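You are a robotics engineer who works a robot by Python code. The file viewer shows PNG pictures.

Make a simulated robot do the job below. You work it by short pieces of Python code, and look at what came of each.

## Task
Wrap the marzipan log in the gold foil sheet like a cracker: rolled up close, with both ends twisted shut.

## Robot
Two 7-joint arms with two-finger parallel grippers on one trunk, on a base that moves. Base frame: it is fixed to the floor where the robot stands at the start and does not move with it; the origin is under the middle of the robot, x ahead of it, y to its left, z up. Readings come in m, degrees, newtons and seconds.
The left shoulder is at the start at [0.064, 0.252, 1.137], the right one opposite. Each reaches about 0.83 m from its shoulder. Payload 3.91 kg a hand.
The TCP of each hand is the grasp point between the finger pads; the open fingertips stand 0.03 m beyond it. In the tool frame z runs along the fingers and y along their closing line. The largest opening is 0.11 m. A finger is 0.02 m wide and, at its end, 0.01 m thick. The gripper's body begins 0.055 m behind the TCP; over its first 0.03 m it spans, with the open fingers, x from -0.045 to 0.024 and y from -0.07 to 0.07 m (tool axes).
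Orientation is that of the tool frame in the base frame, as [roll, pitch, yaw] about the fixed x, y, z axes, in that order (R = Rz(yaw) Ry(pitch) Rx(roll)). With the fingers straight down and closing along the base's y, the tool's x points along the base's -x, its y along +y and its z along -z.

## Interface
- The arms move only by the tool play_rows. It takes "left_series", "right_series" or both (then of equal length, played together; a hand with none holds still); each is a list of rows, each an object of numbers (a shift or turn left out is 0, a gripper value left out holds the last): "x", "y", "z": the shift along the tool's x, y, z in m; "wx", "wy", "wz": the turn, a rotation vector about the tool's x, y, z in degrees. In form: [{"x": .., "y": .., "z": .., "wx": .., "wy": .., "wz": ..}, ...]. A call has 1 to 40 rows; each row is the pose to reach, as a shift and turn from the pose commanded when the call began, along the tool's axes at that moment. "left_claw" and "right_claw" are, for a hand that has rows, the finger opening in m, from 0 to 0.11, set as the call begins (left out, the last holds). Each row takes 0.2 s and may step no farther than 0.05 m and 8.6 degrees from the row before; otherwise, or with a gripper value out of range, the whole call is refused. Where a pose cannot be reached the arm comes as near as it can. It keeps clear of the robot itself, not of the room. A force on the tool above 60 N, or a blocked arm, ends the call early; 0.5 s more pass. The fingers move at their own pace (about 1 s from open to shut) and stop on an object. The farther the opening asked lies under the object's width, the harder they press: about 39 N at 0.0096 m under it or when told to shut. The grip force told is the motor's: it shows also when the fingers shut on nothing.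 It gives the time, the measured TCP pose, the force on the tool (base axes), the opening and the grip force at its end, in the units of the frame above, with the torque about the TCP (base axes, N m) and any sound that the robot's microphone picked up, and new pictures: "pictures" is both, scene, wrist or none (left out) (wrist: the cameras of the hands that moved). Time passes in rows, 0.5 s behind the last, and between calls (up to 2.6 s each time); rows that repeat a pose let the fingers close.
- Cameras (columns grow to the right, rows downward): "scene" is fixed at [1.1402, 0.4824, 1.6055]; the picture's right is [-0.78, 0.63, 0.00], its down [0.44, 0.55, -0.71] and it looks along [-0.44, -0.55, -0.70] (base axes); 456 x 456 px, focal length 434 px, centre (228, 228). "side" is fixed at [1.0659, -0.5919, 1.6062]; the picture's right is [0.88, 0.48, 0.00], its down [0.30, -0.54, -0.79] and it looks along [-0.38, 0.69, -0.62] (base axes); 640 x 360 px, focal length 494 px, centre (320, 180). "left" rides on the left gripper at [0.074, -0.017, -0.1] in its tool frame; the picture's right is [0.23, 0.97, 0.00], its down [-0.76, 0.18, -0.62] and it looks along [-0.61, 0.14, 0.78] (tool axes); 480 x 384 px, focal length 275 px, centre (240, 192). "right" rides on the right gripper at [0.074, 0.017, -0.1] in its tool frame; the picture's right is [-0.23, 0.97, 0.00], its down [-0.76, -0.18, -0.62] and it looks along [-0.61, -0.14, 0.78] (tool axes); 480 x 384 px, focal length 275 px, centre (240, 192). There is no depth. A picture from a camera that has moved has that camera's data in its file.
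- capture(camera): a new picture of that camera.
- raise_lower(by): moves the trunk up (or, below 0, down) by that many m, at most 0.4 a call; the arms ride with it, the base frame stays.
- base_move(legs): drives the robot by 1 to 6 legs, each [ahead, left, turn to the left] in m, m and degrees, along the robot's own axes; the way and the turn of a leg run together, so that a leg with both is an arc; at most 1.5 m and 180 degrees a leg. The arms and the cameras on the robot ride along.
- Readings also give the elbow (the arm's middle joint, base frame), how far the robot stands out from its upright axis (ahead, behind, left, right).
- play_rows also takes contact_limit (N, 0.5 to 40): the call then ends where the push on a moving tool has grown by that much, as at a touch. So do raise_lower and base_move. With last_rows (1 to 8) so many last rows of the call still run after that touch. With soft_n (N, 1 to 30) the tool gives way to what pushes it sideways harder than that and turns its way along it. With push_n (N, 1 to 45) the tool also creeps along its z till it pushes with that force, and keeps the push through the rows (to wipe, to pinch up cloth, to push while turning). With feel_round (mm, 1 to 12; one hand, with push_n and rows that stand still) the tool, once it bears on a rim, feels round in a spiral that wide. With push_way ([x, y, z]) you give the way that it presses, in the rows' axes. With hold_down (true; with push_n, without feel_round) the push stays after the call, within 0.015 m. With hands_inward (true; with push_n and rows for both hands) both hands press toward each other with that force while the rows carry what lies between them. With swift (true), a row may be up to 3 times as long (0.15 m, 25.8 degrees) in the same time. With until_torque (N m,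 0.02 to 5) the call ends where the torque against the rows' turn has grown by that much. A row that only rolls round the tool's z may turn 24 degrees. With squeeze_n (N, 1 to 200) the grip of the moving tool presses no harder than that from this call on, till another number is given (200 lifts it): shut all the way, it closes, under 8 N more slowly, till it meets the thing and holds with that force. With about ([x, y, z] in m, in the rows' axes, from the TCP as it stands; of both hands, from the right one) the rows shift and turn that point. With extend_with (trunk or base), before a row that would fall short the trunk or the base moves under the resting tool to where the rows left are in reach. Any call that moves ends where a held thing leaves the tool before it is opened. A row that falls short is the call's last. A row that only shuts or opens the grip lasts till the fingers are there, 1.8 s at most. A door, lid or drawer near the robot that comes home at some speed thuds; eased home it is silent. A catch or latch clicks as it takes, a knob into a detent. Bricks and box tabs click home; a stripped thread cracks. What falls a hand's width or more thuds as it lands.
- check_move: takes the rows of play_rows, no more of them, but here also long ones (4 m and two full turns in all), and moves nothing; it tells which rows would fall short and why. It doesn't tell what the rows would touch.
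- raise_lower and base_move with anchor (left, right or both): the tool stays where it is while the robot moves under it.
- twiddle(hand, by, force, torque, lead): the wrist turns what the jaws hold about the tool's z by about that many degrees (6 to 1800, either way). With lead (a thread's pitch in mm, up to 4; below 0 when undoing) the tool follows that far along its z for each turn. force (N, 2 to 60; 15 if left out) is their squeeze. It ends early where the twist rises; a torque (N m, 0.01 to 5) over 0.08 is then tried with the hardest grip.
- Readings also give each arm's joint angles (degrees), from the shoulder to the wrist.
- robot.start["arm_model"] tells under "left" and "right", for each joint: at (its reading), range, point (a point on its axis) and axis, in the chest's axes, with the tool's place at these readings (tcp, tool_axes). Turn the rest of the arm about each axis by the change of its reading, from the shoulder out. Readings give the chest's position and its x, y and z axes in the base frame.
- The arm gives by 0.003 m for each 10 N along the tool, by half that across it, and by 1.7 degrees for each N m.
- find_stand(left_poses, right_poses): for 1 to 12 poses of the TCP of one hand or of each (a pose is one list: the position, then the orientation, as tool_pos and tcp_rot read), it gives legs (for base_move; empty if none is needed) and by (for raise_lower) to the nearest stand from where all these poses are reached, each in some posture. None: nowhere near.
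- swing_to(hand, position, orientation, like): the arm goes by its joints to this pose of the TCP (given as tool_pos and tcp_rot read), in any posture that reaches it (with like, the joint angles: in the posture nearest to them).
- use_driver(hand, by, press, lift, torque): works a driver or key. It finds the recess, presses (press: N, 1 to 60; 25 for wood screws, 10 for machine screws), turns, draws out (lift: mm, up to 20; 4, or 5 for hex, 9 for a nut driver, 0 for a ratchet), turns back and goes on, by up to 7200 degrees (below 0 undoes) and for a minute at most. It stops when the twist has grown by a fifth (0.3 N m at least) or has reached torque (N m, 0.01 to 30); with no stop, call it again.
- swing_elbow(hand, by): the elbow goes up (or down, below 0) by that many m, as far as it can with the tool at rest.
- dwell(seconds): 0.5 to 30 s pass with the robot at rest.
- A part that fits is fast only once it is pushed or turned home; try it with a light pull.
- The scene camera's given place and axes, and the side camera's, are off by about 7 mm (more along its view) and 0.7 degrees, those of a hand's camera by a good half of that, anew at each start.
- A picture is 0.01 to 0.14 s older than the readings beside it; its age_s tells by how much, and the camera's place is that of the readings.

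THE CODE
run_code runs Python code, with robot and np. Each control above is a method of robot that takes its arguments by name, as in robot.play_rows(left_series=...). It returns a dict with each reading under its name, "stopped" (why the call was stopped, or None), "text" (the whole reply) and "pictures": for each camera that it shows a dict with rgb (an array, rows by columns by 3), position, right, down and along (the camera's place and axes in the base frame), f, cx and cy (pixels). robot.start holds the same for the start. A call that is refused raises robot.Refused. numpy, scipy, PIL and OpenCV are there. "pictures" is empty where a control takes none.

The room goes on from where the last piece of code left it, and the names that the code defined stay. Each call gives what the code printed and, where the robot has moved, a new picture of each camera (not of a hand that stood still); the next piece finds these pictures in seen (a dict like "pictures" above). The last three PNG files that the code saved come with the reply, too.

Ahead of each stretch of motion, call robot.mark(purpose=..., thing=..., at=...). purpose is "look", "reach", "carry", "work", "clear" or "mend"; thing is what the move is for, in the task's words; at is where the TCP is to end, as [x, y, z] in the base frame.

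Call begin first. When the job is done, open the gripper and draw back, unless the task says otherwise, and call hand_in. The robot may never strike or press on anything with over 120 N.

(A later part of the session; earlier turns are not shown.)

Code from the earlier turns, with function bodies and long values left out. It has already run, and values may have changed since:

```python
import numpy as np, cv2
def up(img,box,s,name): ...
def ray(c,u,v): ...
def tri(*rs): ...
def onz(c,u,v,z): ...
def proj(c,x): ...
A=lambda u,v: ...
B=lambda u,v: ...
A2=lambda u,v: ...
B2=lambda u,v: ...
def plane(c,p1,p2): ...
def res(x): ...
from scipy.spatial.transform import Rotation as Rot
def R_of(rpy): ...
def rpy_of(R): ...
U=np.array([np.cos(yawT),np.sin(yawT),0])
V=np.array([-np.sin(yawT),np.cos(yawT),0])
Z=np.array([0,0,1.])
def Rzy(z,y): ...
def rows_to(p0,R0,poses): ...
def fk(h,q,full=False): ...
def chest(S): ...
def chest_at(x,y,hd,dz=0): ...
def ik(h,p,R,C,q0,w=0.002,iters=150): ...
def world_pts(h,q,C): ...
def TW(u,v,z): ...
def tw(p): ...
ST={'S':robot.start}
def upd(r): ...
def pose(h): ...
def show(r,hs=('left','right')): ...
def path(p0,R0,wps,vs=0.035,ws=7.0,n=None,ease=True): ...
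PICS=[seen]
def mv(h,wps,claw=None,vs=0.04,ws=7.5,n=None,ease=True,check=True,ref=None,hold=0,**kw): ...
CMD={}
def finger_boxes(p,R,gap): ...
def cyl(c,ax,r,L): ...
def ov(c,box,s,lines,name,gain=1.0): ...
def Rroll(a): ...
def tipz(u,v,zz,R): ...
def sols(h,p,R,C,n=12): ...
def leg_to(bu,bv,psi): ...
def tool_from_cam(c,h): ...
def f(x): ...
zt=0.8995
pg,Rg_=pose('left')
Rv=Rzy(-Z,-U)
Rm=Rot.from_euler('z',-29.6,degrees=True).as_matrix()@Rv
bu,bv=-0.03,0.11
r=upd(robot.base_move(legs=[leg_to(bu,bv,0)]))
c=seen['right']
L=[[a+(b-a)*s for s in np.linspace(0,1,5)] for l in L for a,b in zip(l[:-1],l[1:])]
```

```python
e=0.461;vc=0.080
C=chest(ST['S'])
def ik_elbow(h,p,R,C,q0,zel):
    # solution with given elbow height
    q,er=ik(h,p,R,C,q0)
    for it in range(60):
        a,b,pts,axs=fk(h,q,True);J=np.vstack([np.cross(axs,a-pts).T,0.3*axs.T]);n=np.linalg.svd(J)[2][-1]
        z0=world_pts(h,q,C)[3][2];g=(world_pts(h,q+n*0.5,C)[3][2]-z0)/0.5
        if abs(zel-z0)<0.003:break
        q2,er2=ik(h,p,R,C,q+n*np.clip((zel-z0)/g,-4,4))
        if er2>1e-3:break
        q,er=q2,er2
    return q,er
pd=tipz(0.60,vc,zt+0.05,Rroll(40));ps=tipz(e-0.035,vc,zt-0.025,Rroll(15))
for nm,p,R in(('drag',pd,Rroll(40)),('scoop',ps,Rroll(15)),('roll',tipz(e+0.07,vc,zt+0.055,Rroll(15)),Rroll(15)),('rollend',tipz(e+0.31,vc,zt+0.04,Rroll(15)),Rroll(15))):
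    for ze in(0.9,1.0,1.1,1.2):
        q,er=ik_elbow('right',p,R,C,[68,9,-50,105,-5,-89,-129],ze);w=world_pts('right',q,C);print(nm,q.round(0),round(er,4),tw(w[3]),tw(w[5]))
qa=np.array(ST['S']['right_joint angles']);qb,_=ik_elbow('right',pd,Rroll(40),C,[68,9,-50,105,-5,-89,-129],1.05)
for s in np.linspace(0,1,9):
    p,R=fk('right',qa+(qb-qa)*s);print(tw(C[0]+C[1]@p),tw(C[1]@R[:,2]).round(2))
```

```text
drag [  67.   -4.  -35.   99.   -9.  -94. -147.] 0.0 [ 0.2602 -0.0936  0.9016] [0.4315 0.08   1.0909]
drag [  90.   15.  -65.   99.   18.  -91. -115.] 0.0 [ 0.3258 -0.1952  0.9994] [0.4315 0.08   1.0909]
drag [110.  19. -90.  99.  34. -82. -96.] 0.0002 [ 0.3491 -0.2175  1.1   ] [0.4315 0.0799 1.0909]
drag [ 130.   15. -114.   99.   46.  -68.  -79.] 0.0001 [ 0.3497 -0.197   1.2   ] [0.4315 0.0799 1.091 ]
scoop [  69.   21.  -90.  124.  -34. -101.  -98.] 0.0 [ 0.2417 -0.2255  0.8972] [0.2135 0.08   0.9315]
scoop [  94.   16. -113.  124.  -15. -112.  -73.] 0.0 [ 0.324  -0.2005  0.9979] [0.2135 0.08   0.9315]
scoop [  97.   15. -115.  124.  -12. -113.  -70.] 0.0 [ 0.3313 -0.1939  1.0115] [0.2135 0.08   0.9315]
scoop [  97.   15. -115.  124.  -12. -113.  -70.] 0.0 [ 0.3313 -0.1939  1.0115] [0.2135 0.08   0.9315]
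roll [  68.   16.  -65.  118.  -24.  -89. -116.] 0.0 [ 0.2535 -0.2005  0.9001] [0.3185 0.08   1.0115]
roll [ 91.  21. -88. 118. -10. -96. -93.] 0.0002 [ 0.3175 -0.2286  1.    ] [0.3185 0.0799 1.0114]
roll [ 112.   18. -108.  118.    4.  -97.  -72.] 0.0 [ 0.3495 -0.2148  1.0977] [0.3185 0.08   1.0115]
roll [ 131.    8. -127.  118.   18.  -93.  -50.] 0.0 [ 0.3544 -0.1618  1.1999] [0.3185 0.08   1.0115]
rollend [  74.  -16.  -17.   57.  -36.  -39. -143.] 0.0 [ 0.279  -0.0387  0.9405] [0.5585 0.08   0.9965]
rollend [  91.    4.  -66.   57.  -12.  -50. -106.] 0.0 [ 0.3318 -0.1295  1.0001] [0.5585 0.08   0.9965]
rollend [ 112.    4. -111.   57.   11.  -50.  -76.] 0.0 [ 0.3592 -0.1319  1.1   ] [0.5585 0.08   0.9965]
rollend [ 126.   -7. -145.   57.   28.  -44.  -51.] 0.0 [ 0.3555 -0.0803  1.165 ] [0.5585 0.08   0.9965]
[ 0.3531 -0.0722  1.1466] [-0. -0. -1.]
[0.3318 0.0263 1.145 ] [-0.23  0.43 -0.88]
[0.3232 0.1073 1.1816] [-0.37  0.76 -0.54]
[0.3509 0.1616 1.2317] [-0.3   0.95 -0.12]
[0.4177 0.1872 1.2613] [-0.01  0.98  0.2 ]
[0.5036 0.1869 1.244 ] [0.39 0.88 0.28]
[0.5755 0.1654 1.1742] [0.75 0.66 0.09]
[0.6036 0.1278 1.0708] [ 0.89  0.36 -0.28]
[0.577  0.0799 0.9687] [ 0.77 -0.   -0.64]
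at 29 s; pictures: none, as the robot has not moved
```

```python
robot.mark(purpose='reach',thing='gold foil sheet',at=list(map(float,tipz(0.60,vc,zt+0.008,Rroll(40)))))
r=upd(robot.swing_to(hand='right',position=list(map(float,pd)),orientation=list(map(float,rpy_of(Rroll(40)))),like=list(map(float,qb))));show(r);print(tw(np.array(r['right_elbow'])))
```

```text
t 35.2 stopped None
left uvz [0.494  0.4007 0.9975] rot [-179.6, 0.0, -100.6] F(uvz) [ 0.4  0.1 -2.2] M [-0.01 -0.01  0.01] gap 0.0395 20.6 q [122.0, 50.3, -88.1, 97.0, -86.1, 95.1, -42.9]
right uvz [0.5764 0.0803 0.9689] rot [179.7, -50.0, -10.5] F(uvz) [ 0.2 -0.3  0.2] M [0.02 0.02 0.01] gap 0.1098 0.0 q [100.9, 18.0, -78.4, 99.1, 27.3, -87.1, -104.2]
[ 0.3397 -0.2092  1.0521]
at 35 s; pictures: scene, right, side
```

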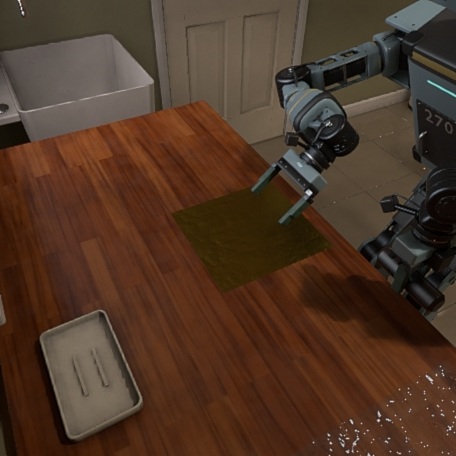

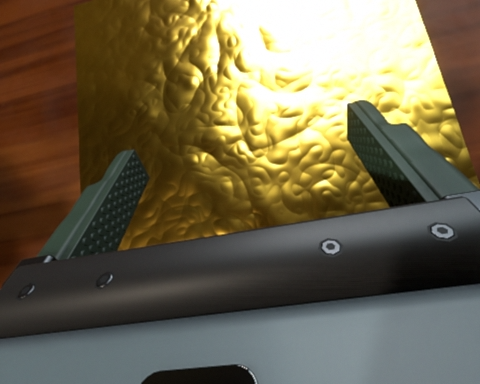

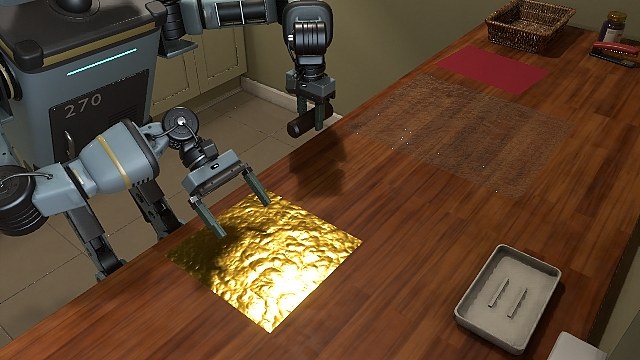

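```python
PICS.append(seen)
R40=Rroll(40)
r=mv('right',[(tipz(0.605,vc,zt+0.02,R40),R40)],claw=0.088,vs=0.015)
r=mv('right',[(tipz(0.605,vc,zt+0.002,R40),R40)],vs=0.003,ease=False,contact_limit=3)
p,R=pose('right');print('tip',tw(p+R[:,2]*0.03))
robot.mark(purpose='work',thing='gold foil sheet',at=list(map(float,p-U*0.07)))
if r['stopped']:
    r=mv('right',[(p,R),(p-U*0.07,R)],vs=0.008,push_n=4,push_way=list(map(float,R.T@-Z)))
```

```text
t 36.6 stopped None
right uvz [0.5812 0.0802 0.9362] rot [-179.8, -50.0, -11.0] F(uvz) [ 0.3 -0.3  0.4] M [-0.    0.01  0.02] gap 0.0878 0.0 q [98.3, 18.1, -80.1, 97.1, 24.3, -83.5, -103.0]
  | right joints allow a turn about the tool's z of: [200.0, -120.0]
t 38.4 stopped stopped in row 6 (right hand): the force on the tool changed by as much as was asked; the commanded pose now lies on the row's line, as far along as the tool got
right uvz [0.5841 0.0815 0.9276] rot [-179.8, -50.1, -10.9] F(uvz) [-0.   0.7  1. ] M [-0.01 -0.    0.04] gap 0.0878 0.0 q [97.5, 17.8, -80.6, 96.2, 23.3, -82.6, -102.7]
  | right joints allow a turn about the tool's z of: [210.0, -120.0]
  | stopped in row 6 (right hand): the force on the tool changed by as much as was asked; the commanded pose now lies on the row's line, as far along as the tool got
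tip [0.6071 0.0815 0.9084]
t 41.0 stopped None
right uvz [0.5142 0.0795 0.9274] rot [-179.9, -50.4, -10.8] F(uvz) [1.1 0.  4.9] M [-0.12 -0.11  0.04] gap 0.0878 0.1 q [95.1, 20.4, -82.1, 111.0, 20.5, -92.9, -96.8]
  | right joints allow a turn about the tool's z of: [200.0, -130.0]
at 41 s; pictures: scene, right, side
```

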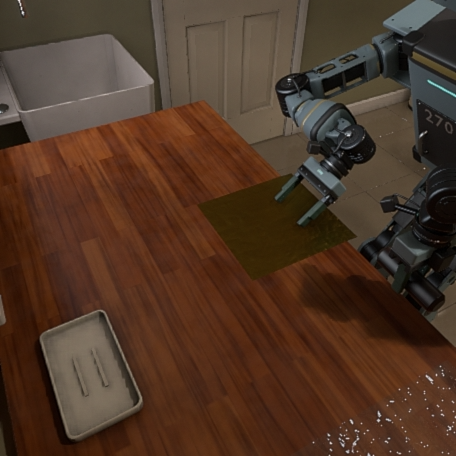

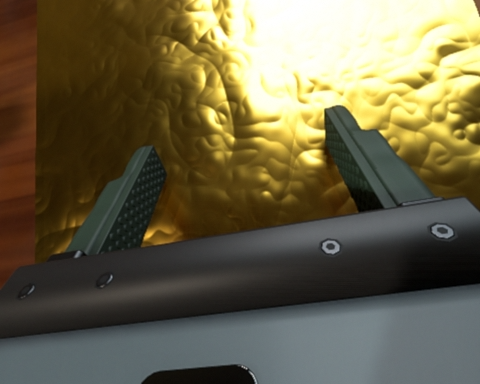

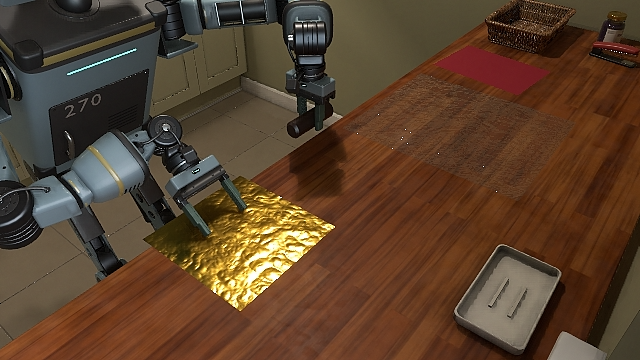

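```python
PICS.append(seen)
def rect(u0,u1,v0,v1,z): return [[TW(u0,v0,z),TW(u0,v1,z),TW(u1,v1,z),TW(u1,v0,z),TW(u0,v0,z)]]
L=rect(0.434,0.715,-0.057,0.213,zt)
ov(seen['side'],(120,130,360,330),5,L,'a.png',1.3)
ov(seen['scene'],(180,130,380,300),6,L,'b.png',1.6)
for uv in((20,250),(36,150),(38,5),(479,20),(472,2)): print(tw(onz(seen['right'],*uv,zt)))
```

```text
[0.506  0.2264 0.8995]
[0.5701 0.2162 0.8995]
[0.6878 0.2167 0.8995]
[ 0.5862 -0.0562  0.8995]
[ 0.598  -0.0563  0.8995]
at 41 s; pictures: a.png, b.png
```

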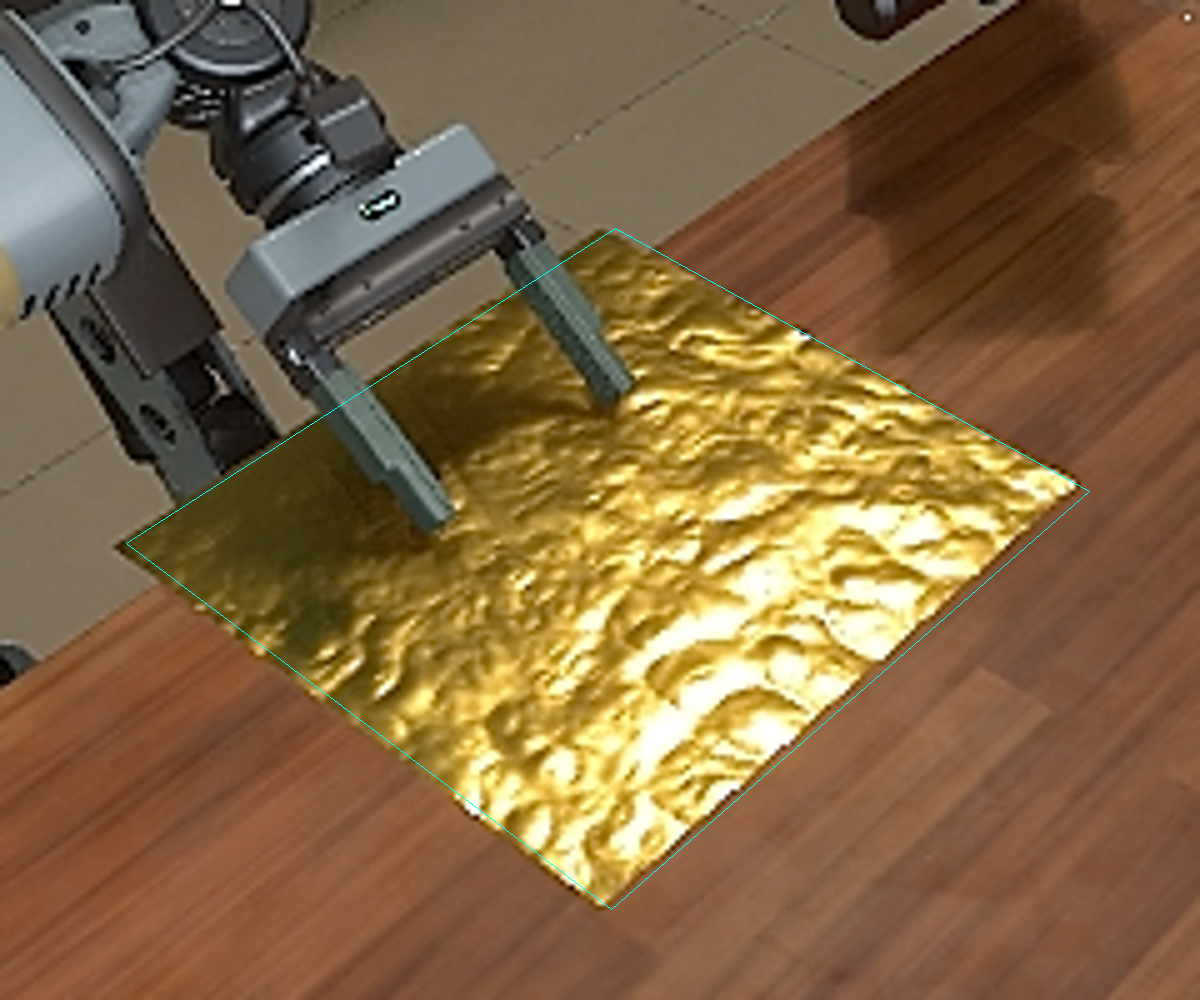

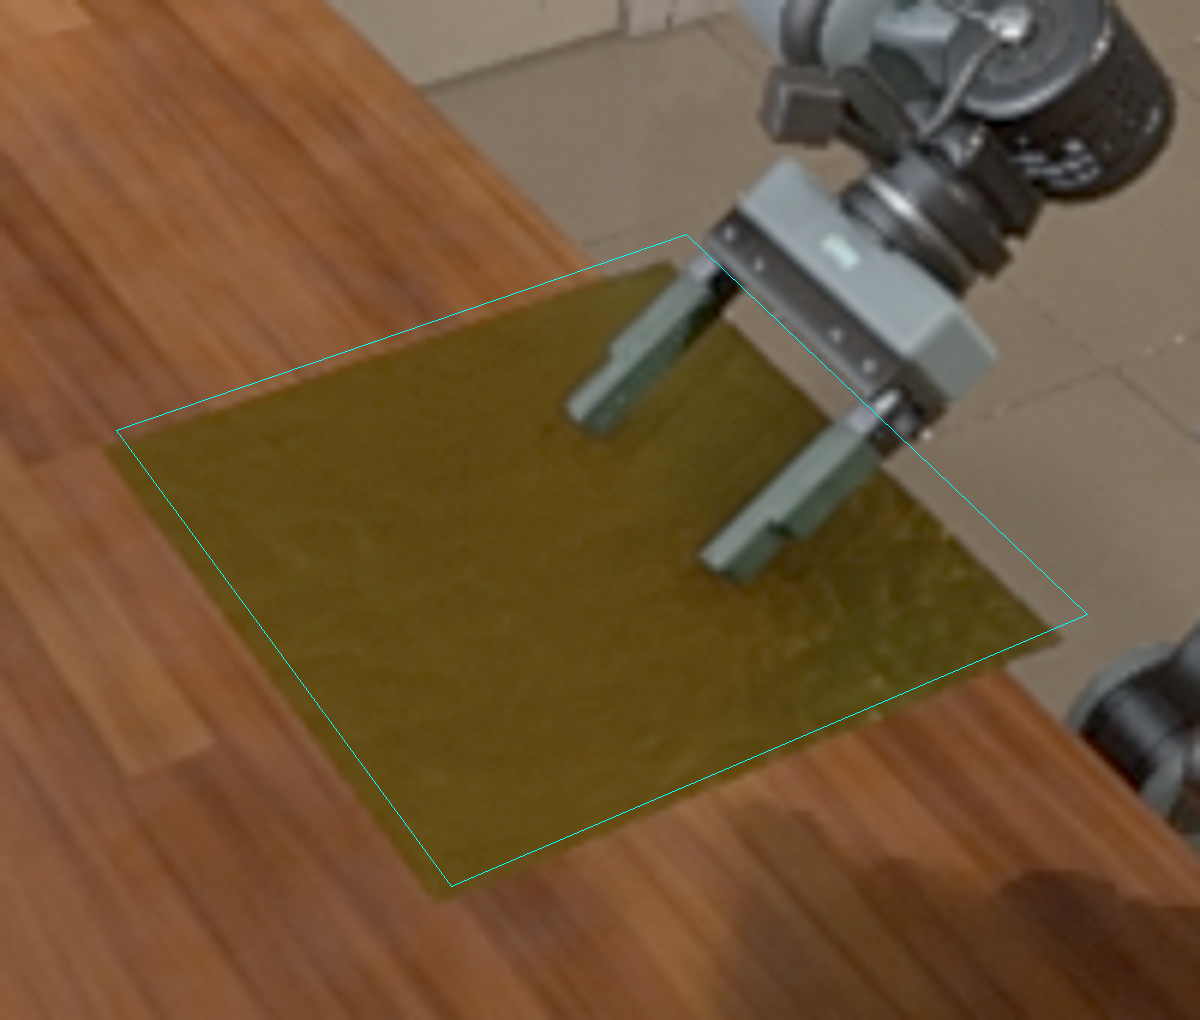

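```python
def mv2(wl,wr,cl=None,cr=None,vs=0.03,ws=6,n=None,ease=True,check=True,refl=None,refr=None,hold=0,**kw):
    pl_,Rl=refl if refl is not None else pose('left');pr,Rr=refr if refr is not None else pose('right')
    if n is None: n=max(len(path(pl_,Rl,wl,vs,ws,None,ease)),len(path(pr,Rr,wr,vs,ws,None,ease)))
    a=path(pl_,Rl,wl,vs,ws,n,ease);b=path(pr,Rr,wr,vs,ws,n,ease);a+=[a[-1]]*hold;b+=[b[-1]]*hold
    args=dict(left_series=rows_to(pl_,Rl,a),right_series=rows_to(pr,Rr,b))
    if check:
        c=robot.check_move(**args)['text']
        if 'fall short' in c: print('NOT RUN:',c);return None
    if cl is not None:args['left_claw']=cl
    if cr is not None:args['right_claw']=cr
    r=upd(robot.play_rows(**args,**kw));CMD['left']=a[-1];CMD['right']=b[-1];show(r);return r
ul=0.518
def RP(u,z,a): return (tipz(u,vc,z,Rroll(a)),Rroll(a))
wr=[RP(0.532,0.925,40),RP(0.47,0.935,32),RP(0.412,0.915,20),RP(0.408,0.876,15)]
wl=[(TW(0.505,0.30,0.998),Rv),(TW(ul,0.12,0.985),Rv),(TW(ul,vc,0.955),Rv)]
robot.mark(purpose='carry',thing='marzipan log',at=list(map(float,TW(ul,vc,0.934))))
pl_,Rl=pose('left');pr,Rr=pose('right')
a=path(pl_,Rl,wl,n=16);b=path(pr,Rr,wr,n=12);b+=[b[-1]]*4
for x,y in zip(a,b): print(tw(x[0]),tw(y[0]+y[1][:,2]*0.03))
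print(robot.check_move(left_series=rows_to(pl_,Rl,a),right_series=rows_to(pr,Rr,b))['text'])
```

```text
[0.4947 0.3928 0.9976] [0.5354 0.0797 0.9143]
[0.4964 0.3771 0.9977] [0.5307 0.08   0.9252]
[0.499  0.3535 0.9978] [0.5126 0.08   0.9281]
[0.5017 0.3299 0.9979] [0.4944 0.08   0.931 ]
[0.5043 0.3063 0.998 ] [0.4761 0.08   0.934 ]
[0.5062 0.2827 0.9968] [0.459  0.08   0.9311]
[0.508  0.2591 0.995 ] [0.4423 0.08   0.9253]
[0.5097 0.2355 0.9933] [0.4255 0.08   0.9196]
[0.5114 0.2119 0.9916] [0.4117 0.08   0.9115]
[0.5131 0.1883 0.9899] [0.4098 0.08   0.8937]
[0.5148 0.1647 0.9882] [0.4086 0.08   0.8819]
[0.5165 0.1411 0.9865] [0.408 0.08  0.876]
[0.518  0.118  0.9835] [0.408 0.08  0.876]
[0.518  0.099  0.9692] [0.408 0.08  0.876]
[0.518  0.0863 0.9597] [0.408 0.08  0.876]
[0.518 0.08  0.955] [0.408 0.08  0.876]
every row is in reach
at 41 s; pictures: scene, side
```

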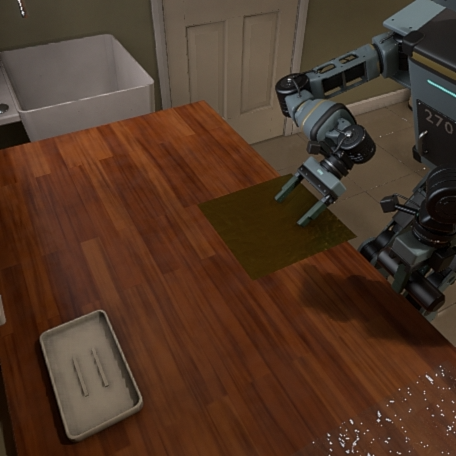

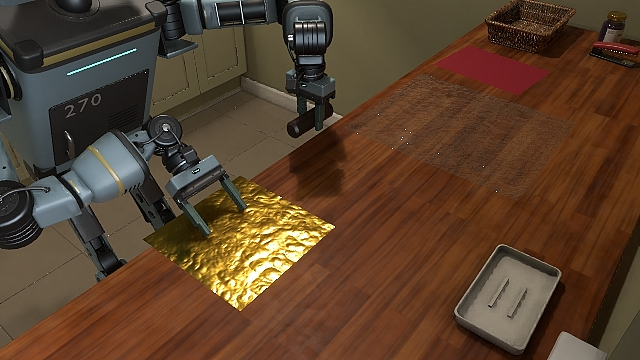

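```python
r=upd(robot.play_rows(left_series=rows_to(pl_,Rl,a),right_series=rows_to(pr,Rr,b)));show(r);CMD['left']=a[-1];CMD['right']=b[-1]
print(tw(np.array(r['right_elbow'])),tw(np.array(r['left_elbow'])))
def cap(*ks): return {k:robot.capture(camera=k)['pictures'][k] for k in ks}
cs=cap('scene','side','left','right')
p,R=pose('left')
L=rect(0.434,0.715,-0.055,0.215,zt)+cyl(p+R[:,2]*0.012,R[:,0],0.0215,0.125)+[[TW(e,-0.1,zt),TW(e,0.3,zt)]]
ov(cs['side'],(120,130,360,330),5,L,'a.png',1.3)
ov(cs['scene'],(180,130,420,300),5,L,'b.png',1.6)
ov(cs['right'],(0,0,480,260),2,L,'c.png',1.3)
```

```text
t 44.7 stopped None
left uvz [0.5169 0.0786 0.9583] rot [-179.6, 0.0, -100.6] F(uvz) [-0.5  0.1 -1.7] M [-0.01 -0.02  0.04] gap 0.0395 20.2 q [118.4, 1.6, -90.4, 66.8, -88.6, 90.1, -24.6]
right uvz [0.378  0.0783 0.8834] rot [-179.3, -74.7, -10.9] F(uvz) [ 0.5 -0.2 -0.6] M [ 0.03 -0.01  0.01] gap 0.0878 0.1 q [85.8, 17.6, -107.3, 127.2, -22.1, -112.9, -81.6]
  | left joints allow a turn about the tool's z of: [140.0, -200.0]
  | right joints allow a turn about the tool's z of: [290.0, -90.0]
[ 0.3018 -0.2092  0.9605] [0.3634 0.3473 1.1457]
at 45 s; pictures: scene, right, left, side, a.png, b.png, c.png
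```

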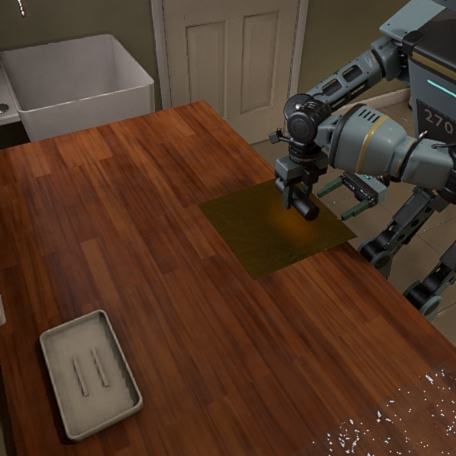

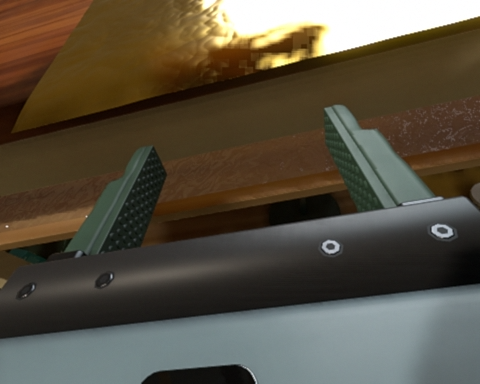

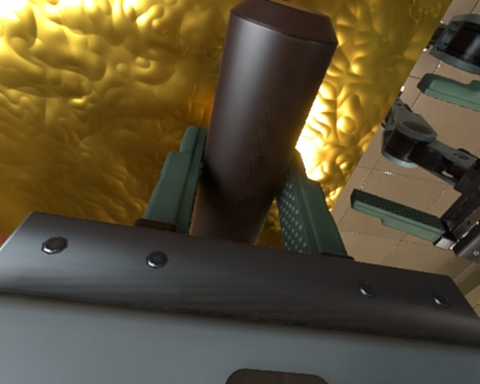

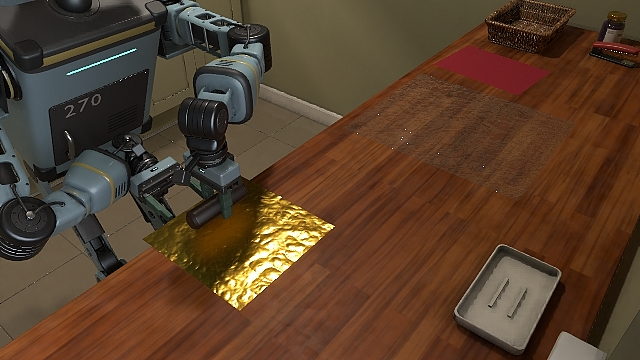

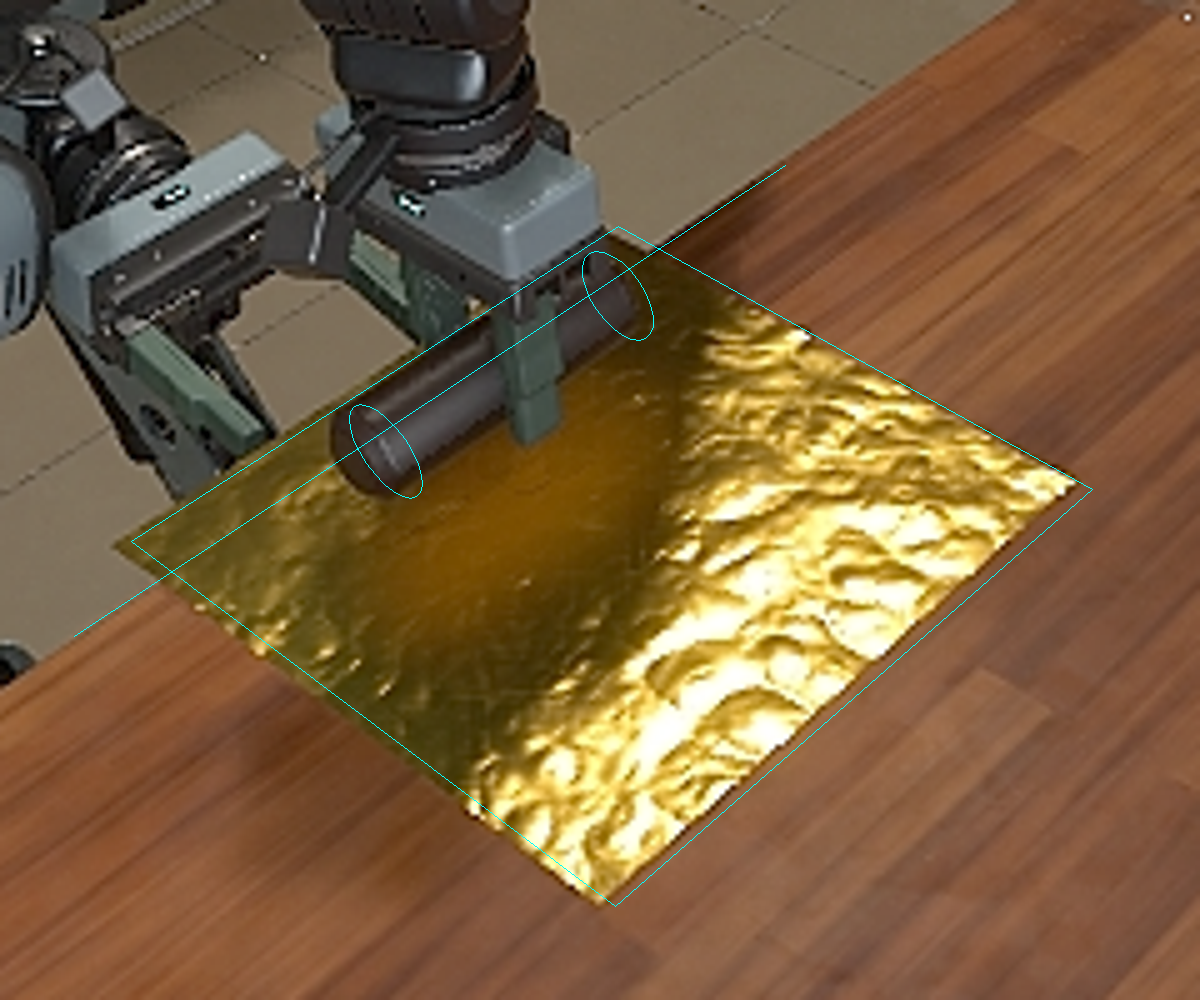

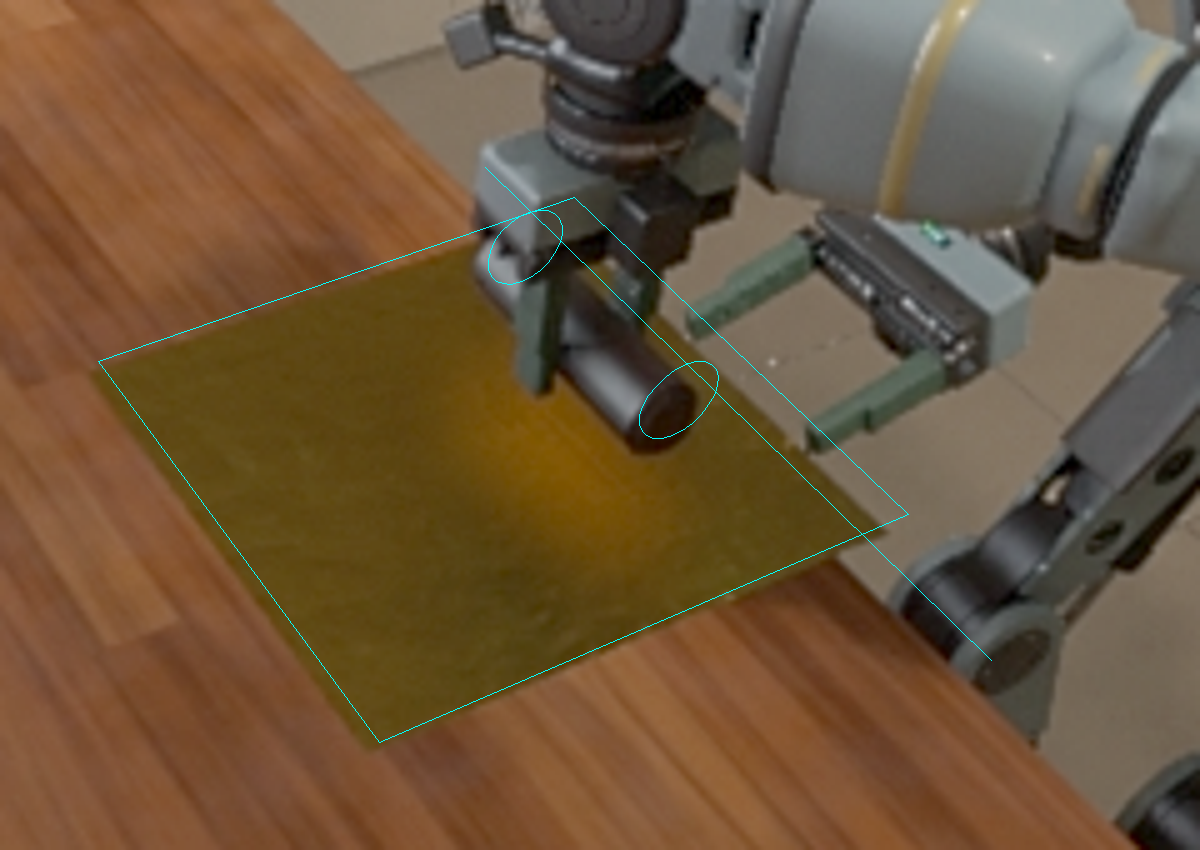

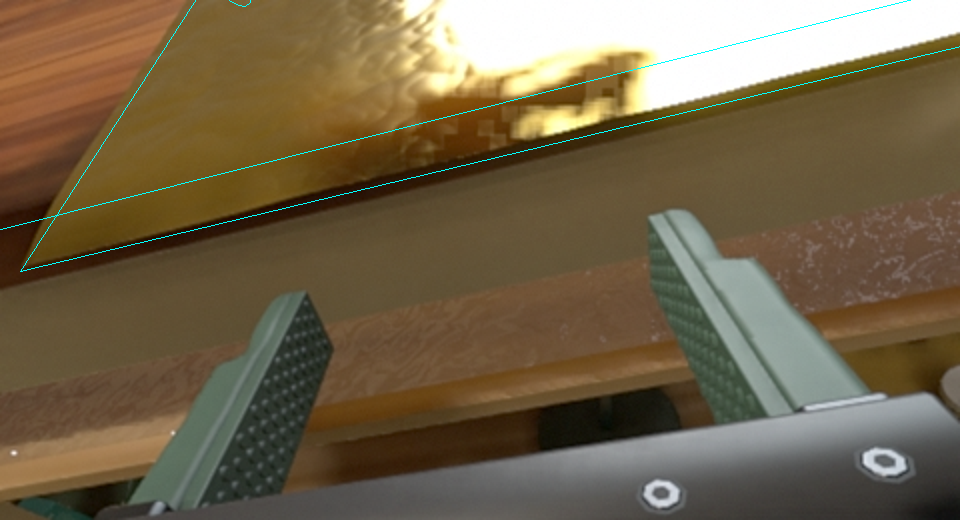

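```python
PICS.append(cs)
c=[x for x in PICS if 'left' in x and abs(tool_from_cam(x['left'],'left')[0][2]-1.0014)<0.002][0]['left']
pT,RT=tool_from_cam(c,'left')
for uv in((275,365),(215,365),(180,432),(135,436),(85,520),(15,620),(700,455),(745,468),(790,552),(825,567),(880,690)):
    o,d=ray(c,(uv[0]-11)/3+80,(uv[1]-12)/3);o=RT.T@(o-pT);d=RT.T@d;x=o+d*(0.01-o[0])/d[0];print(uv,abs(x[1])-0.0375,x[2])
r=mv('left',[(TW(ul,vc,0.926),Rv)],vs=0.004,ease=False,contact_limit=3.0,ref=CMD['left'])
```

```text
(275, 365) 0.002043713482615943 0.03153322236347747
(215, 365) 0.010739524886088397 0.02696048937517556
(180, 432) 0.009840201154796287 0.004557626567654086
(135, 436) 0.01488890445704174 0.0012263188260814017
(85, 520) 0.01399261596423098 -0.019026569029914106
(15, 620) 0.01410707786997032 -0.037083360110159266
(700, 455) -0.0009329349892738745 0.0320564281958228
(745, 468) 0.007485419900389402 0.030734312751649534
(790, 552) 0.00850449030944516 0.005226315963020242
(825, 567) 0.013705831438675077 0.0028926739860682116
(880, 690) 0.012217034115980081 -0.024086200338430272
t 46.9 stopped stopped in row 8 (left hand): the force on the tool changed by as much as was asked; the commanded pose now lies on the row's line, as far along as the tool got
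left uvz [0.5178 0.0794 0.9329] rot [179.8, 0.1, -100.6] F(uvz) [-1.1  0.2 -2.1] M [0.01 0.03 0.  ] gap 0.0395 20.6 q [116.3, 1.3, -91.6, 66.1, -89.8, 88.5, -25.0]
  | left joints allow a turn about the tool's z of: [140.0, -190.0]
  | stopped in row 8 (left hand): the force on the tool changed by as much as was asked; the commanded pose now lies on the row's line, as far along as the tool got
at 47 s; pictures: scene, left, side
```

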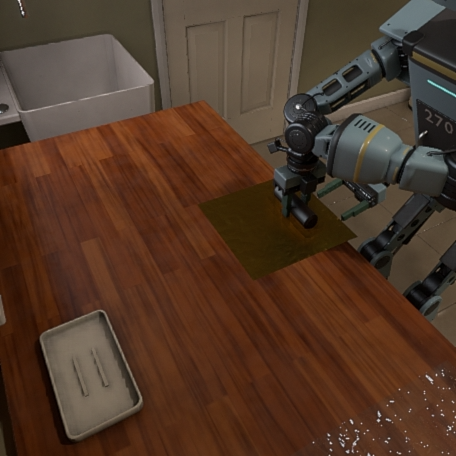

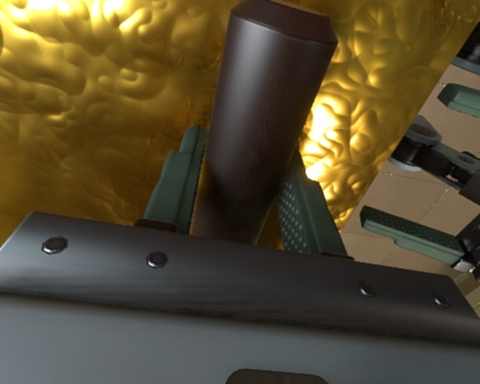

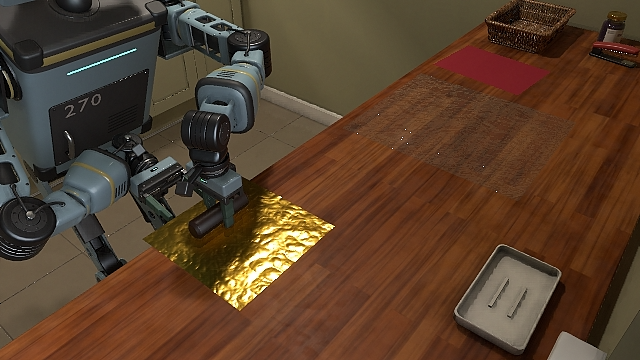

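```python
robot.mark(purpose='clear',thing='marzipan log',at=list(map(float,TW(ul,vc,0.985))))
r=upd(robot.play_rows(left_series=[dict(z=0.0005)]*2,left_claw=0.056));show(r,('left',))
robot.mark(purpose='reach',thing='marzipan log',at=list(map(float,TW(0.583,vc,0.931))))
r=mv('left',[(TW(ul,vc,0.975),Rv),(TW(ul+0.012,vc,0.985),Rv),(TW(0.577,vc,0.985),Rv),(TW(0.589,vc,0.972),Rv),(TW(0.589,vc,0.945),Rv)],vs=0.014,hold=1)
cs=cap('scene','side','left')
L=cyl(TW(ul,vc,zt+0.022),V,0.0215,0.125)+finger_boxes(*pose('left'),0.056)
ov(cs['side'],(120,130,360,330),5,L,'a.png',1.3)
ov(cs['left'],(0,0,480,260),2,L,'c.png',1.3)
```

```text
t 47.6 stopped None
left uvz [0.5172 0.0792 0.9317] rot [179.9, 0.1, -100.6] F(uvz) [-0.3 -0.5 -0.7] M [-0.   -0.03  0.01] gap 0.0564 0.2 q [116.2, 1.4, -91.6, 66.4, -89.9, 88.4, -24.9]
  | left joints allow a turn about the tool's z of: [140.0, -190.0]
t 50.6 stopped None
left uvz [0.5889 0.0809 0.9448] rot [-179.9, 0.0, -100.7] F(uvz) [0.2 0.5 0.2] M [-0.02 -0.    0.02] gap 0.0564 0.0 q [116.9, -10.8, -90.7, 33.8, -89.3, 89.5, -45.3]
  | left joints allow a turn about the tool's z of: [120.0, -210.0]
at 51 s; pictures: scene, left, side, a.png, c.png
```

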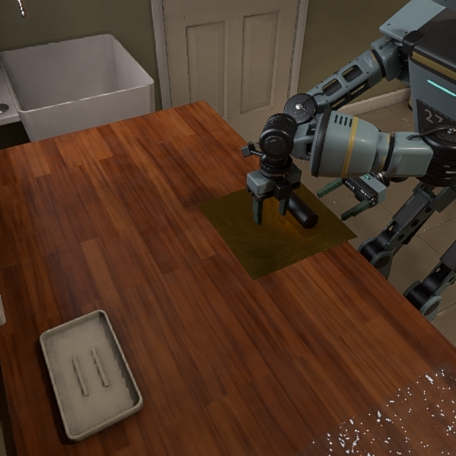

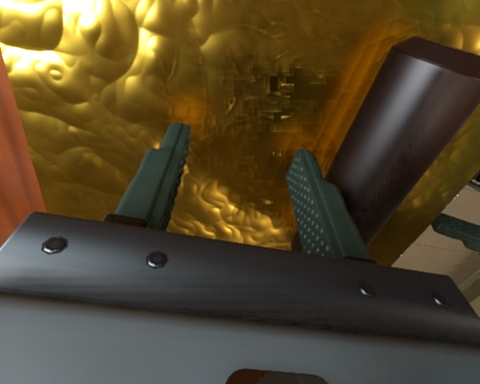

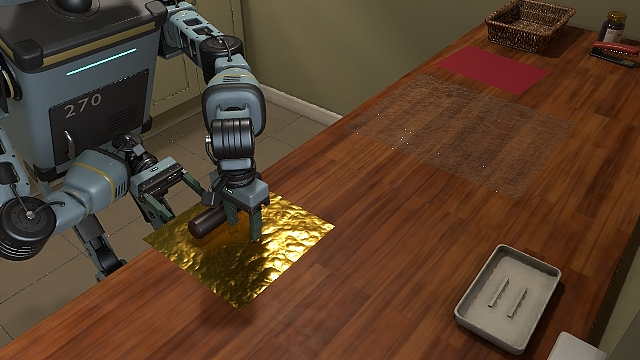

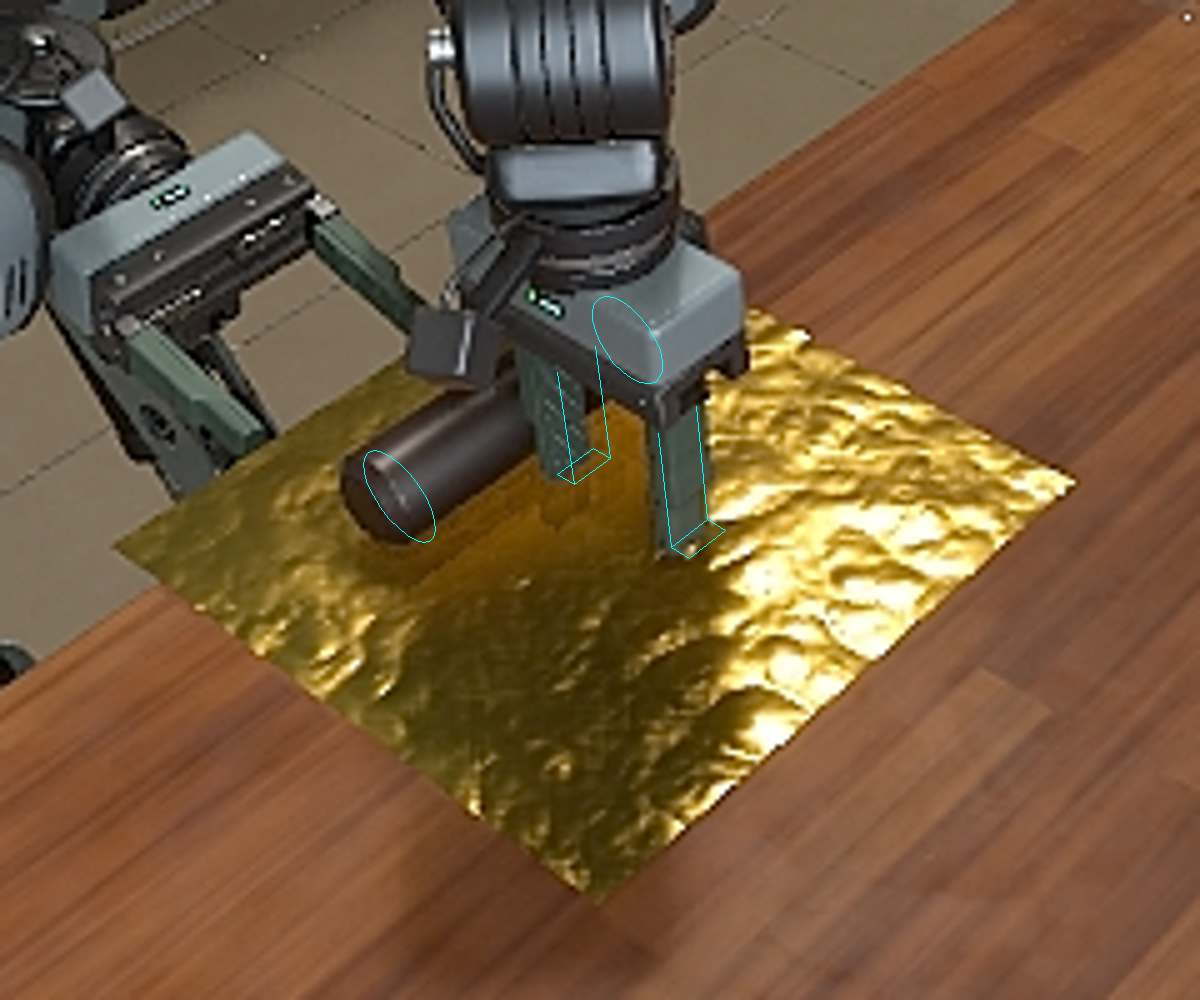

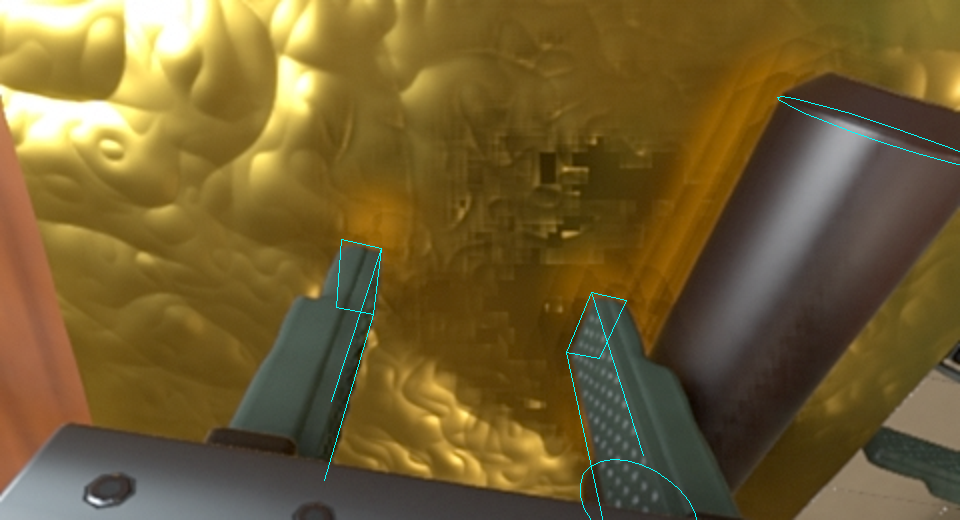

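```python
PICS.append(cs)
r=mv('left',[(TW(0.5835,vc,0.934),Rv),(TW(0.583,vc,0.9295),Rv)],vs=0.004,ease=False,hold=1,ref=CMD['left'])
robot.mark(purpose='work',thing='gold foil sheet',at=list(map(float,RP(0.492,0.934,15)[0])))
r=mv('right',[RP(0.425,0.868,15),RP(0.451,0.868,15),RP(0.452,0.913,15),RP(0.470,0.928,15),RP(0.490,0.934,15)],vs=0.009,ref=CMD['right'],contact_limit=8)
cs=cap('scene','side','left','right')
def look(cs,L=[],sb=(120,130,360,330),cb=(180,130,420,300)):
    ov(cs['side'],sb,5,L,'a.png',1.3);ov(cs['scene'],cb,5,L,'b.png',1.7)
look(cs)
```

```text
t 52.1 stopped None
left uvz [0.5839 0.0793 0.9302] rot [-179.9, -0.1, -100.7] F(uvz) [ 0.5 -1.3  2.9] M [0.01 0.04 0.01] gap 0.0563 0.0 q [115.7, -9.5, -91.2, 36.8, -89.8, 88.3, -43.5]
  | left joints allow a turn about the tool's z of: [120.0, -210.0]
t 58.1 stopped None
right uvz [0.4607 0.0794 0.9409] rot [-179.3, -74.7, -10.9] F(uvz) [ 0.2  0.7 -0.5] M [-0.01 -0.    0.03] gap 0.0878 0.1 q [90.7, 21.0, -93.9, 122.6, -12.5, -101.7, -88.9]
  | right joints allow a turn about the tool's z of: [230.0, -140.0]
at 58 s; pictures: scene, right, left, side, a.png, b.png
```

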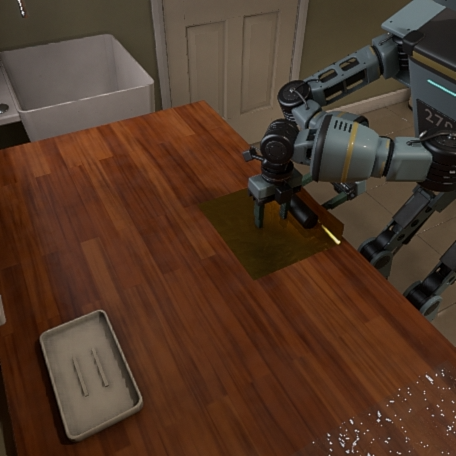

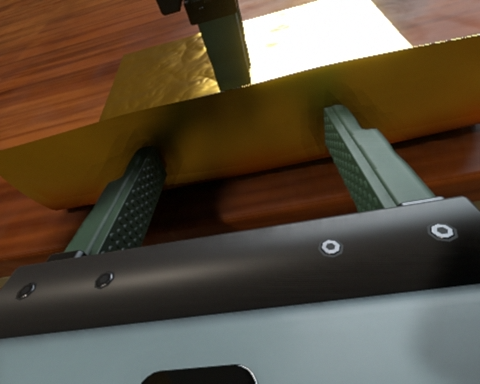

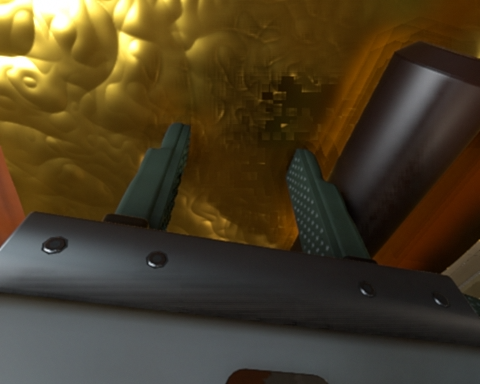

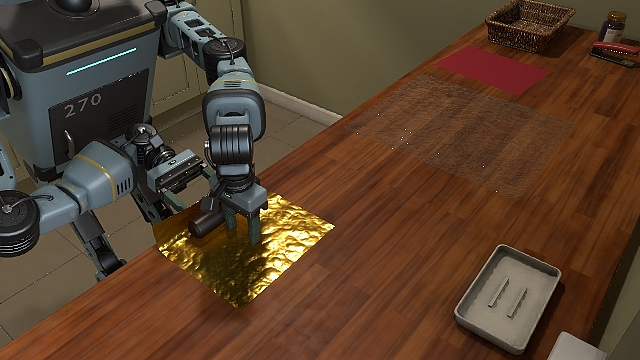

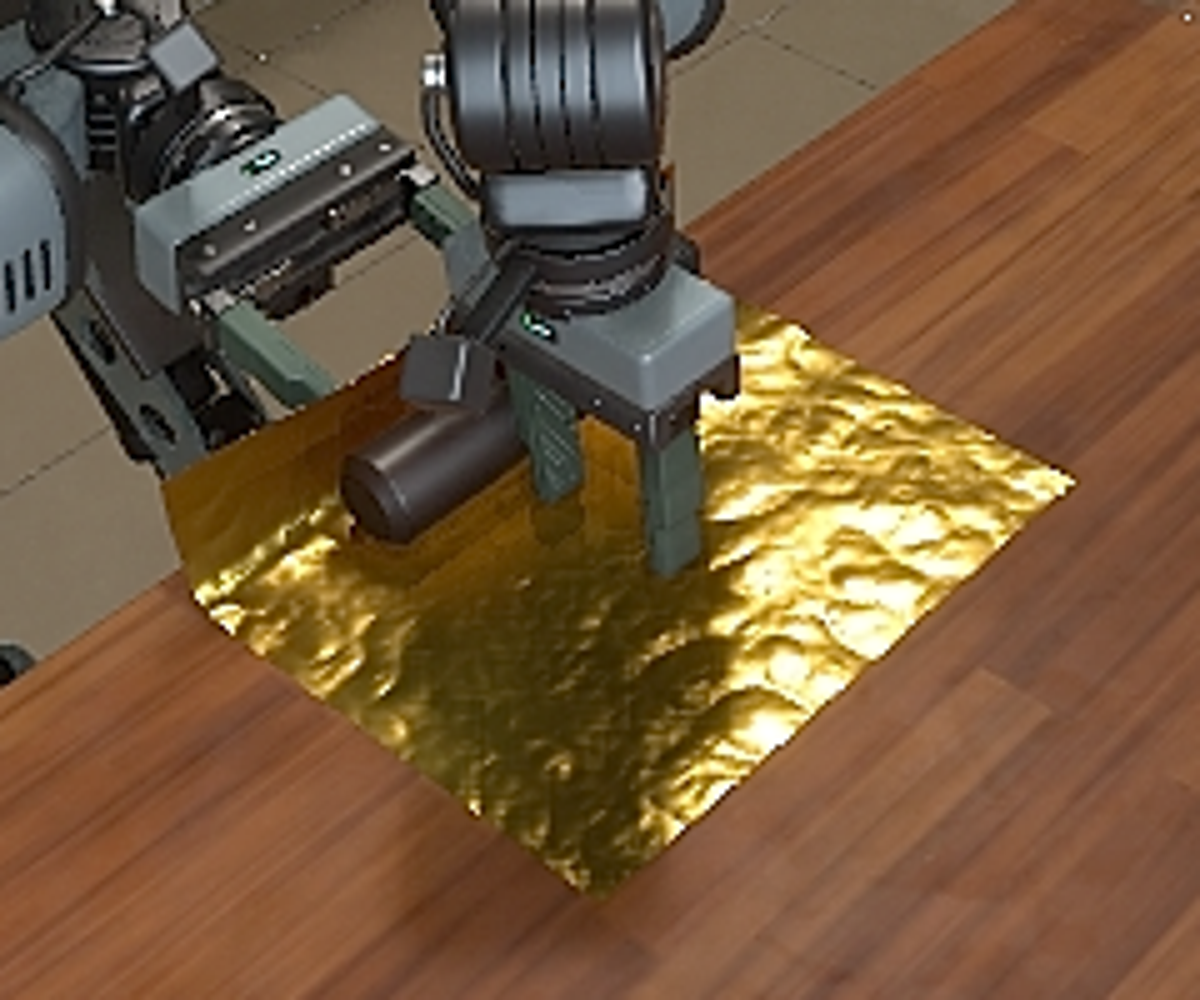

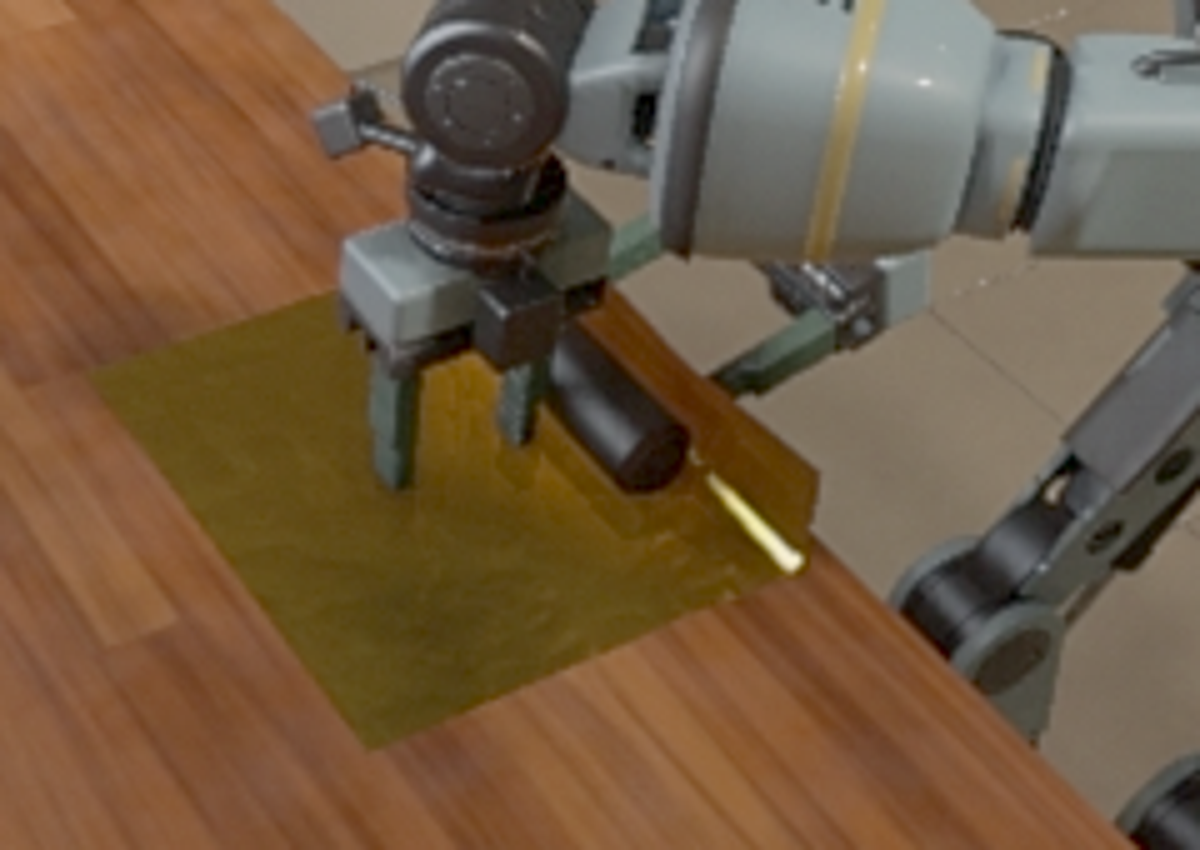

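```python
PICS.append(cs)
cu,cz=0.519,0.9215;rho=0.0245
wp=[]
for ph in (150,135,120,105,90,75):
    wp.append(RP(cu+rho*np.cos(np.radians(ph))+0.0026,cz+rho*np.sin(np.radians(ph))+0.0097,15))
R15=Rroll(15)
wp.append((wp[-1][0]+R15[:,2]*0.008,R15))
r=mv('right',wp,vs=0.005,ref=CMD['right'],contact_limit=8,ease=False)
if not r['stopped']:
    p=CMD['right'][0]
    r=mv('right',[(p-Z*0.006,R15)],vs=0.0015,ref=CMD['right'],contact_limit=3,ease=False)
cs=cap('scene','side','left','right');look(cs)
p,R=pose('right');print(tw(p+R[:,2]*0.03))
```

```text
t 60.7 stopped None
right uvz [0.5051 0.0812 0.9595] rot [-179.3, -74.7, -10.9] F(uvz) [0.1 0.  0.4] M [ 0.   -0.02  0.01] gap 0.0878 0.0 q [93.6, 21.3, -89.9, 116.7, -7.9, -94.9, -90.8]
  | right joints allow a turn about the tool's z of: [210.0, -140.0]
t 62.0 stopped stopped in row 4 (right hand): the force on the tool changed by as much as was asked; the commanded pose now lies on the row's line, as far along as the tool got
right uvz [0.5053 0.0807 0.9588] rot [-179.4, -74.8, -10.8] F(uvz) [-0.2 -0.2  0. ] M [0.01 0.   0.01] gap 0.0878 0.0 q [93.5, 21.3, -90.0, 116.7, -8.0, -94.9, -90.8]
  | right joints allow a turn about the tool's z of: [210.0, -140.0]
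  | stopped in row 4 (right hand): the force on the tool changed by as much as was asked; the commanded pose now lies on the row's line, as far along as the tool got
[0.5342 0.081  0.9509]
at 62 s; pictures: scene, right, side, a.png, b.png
```

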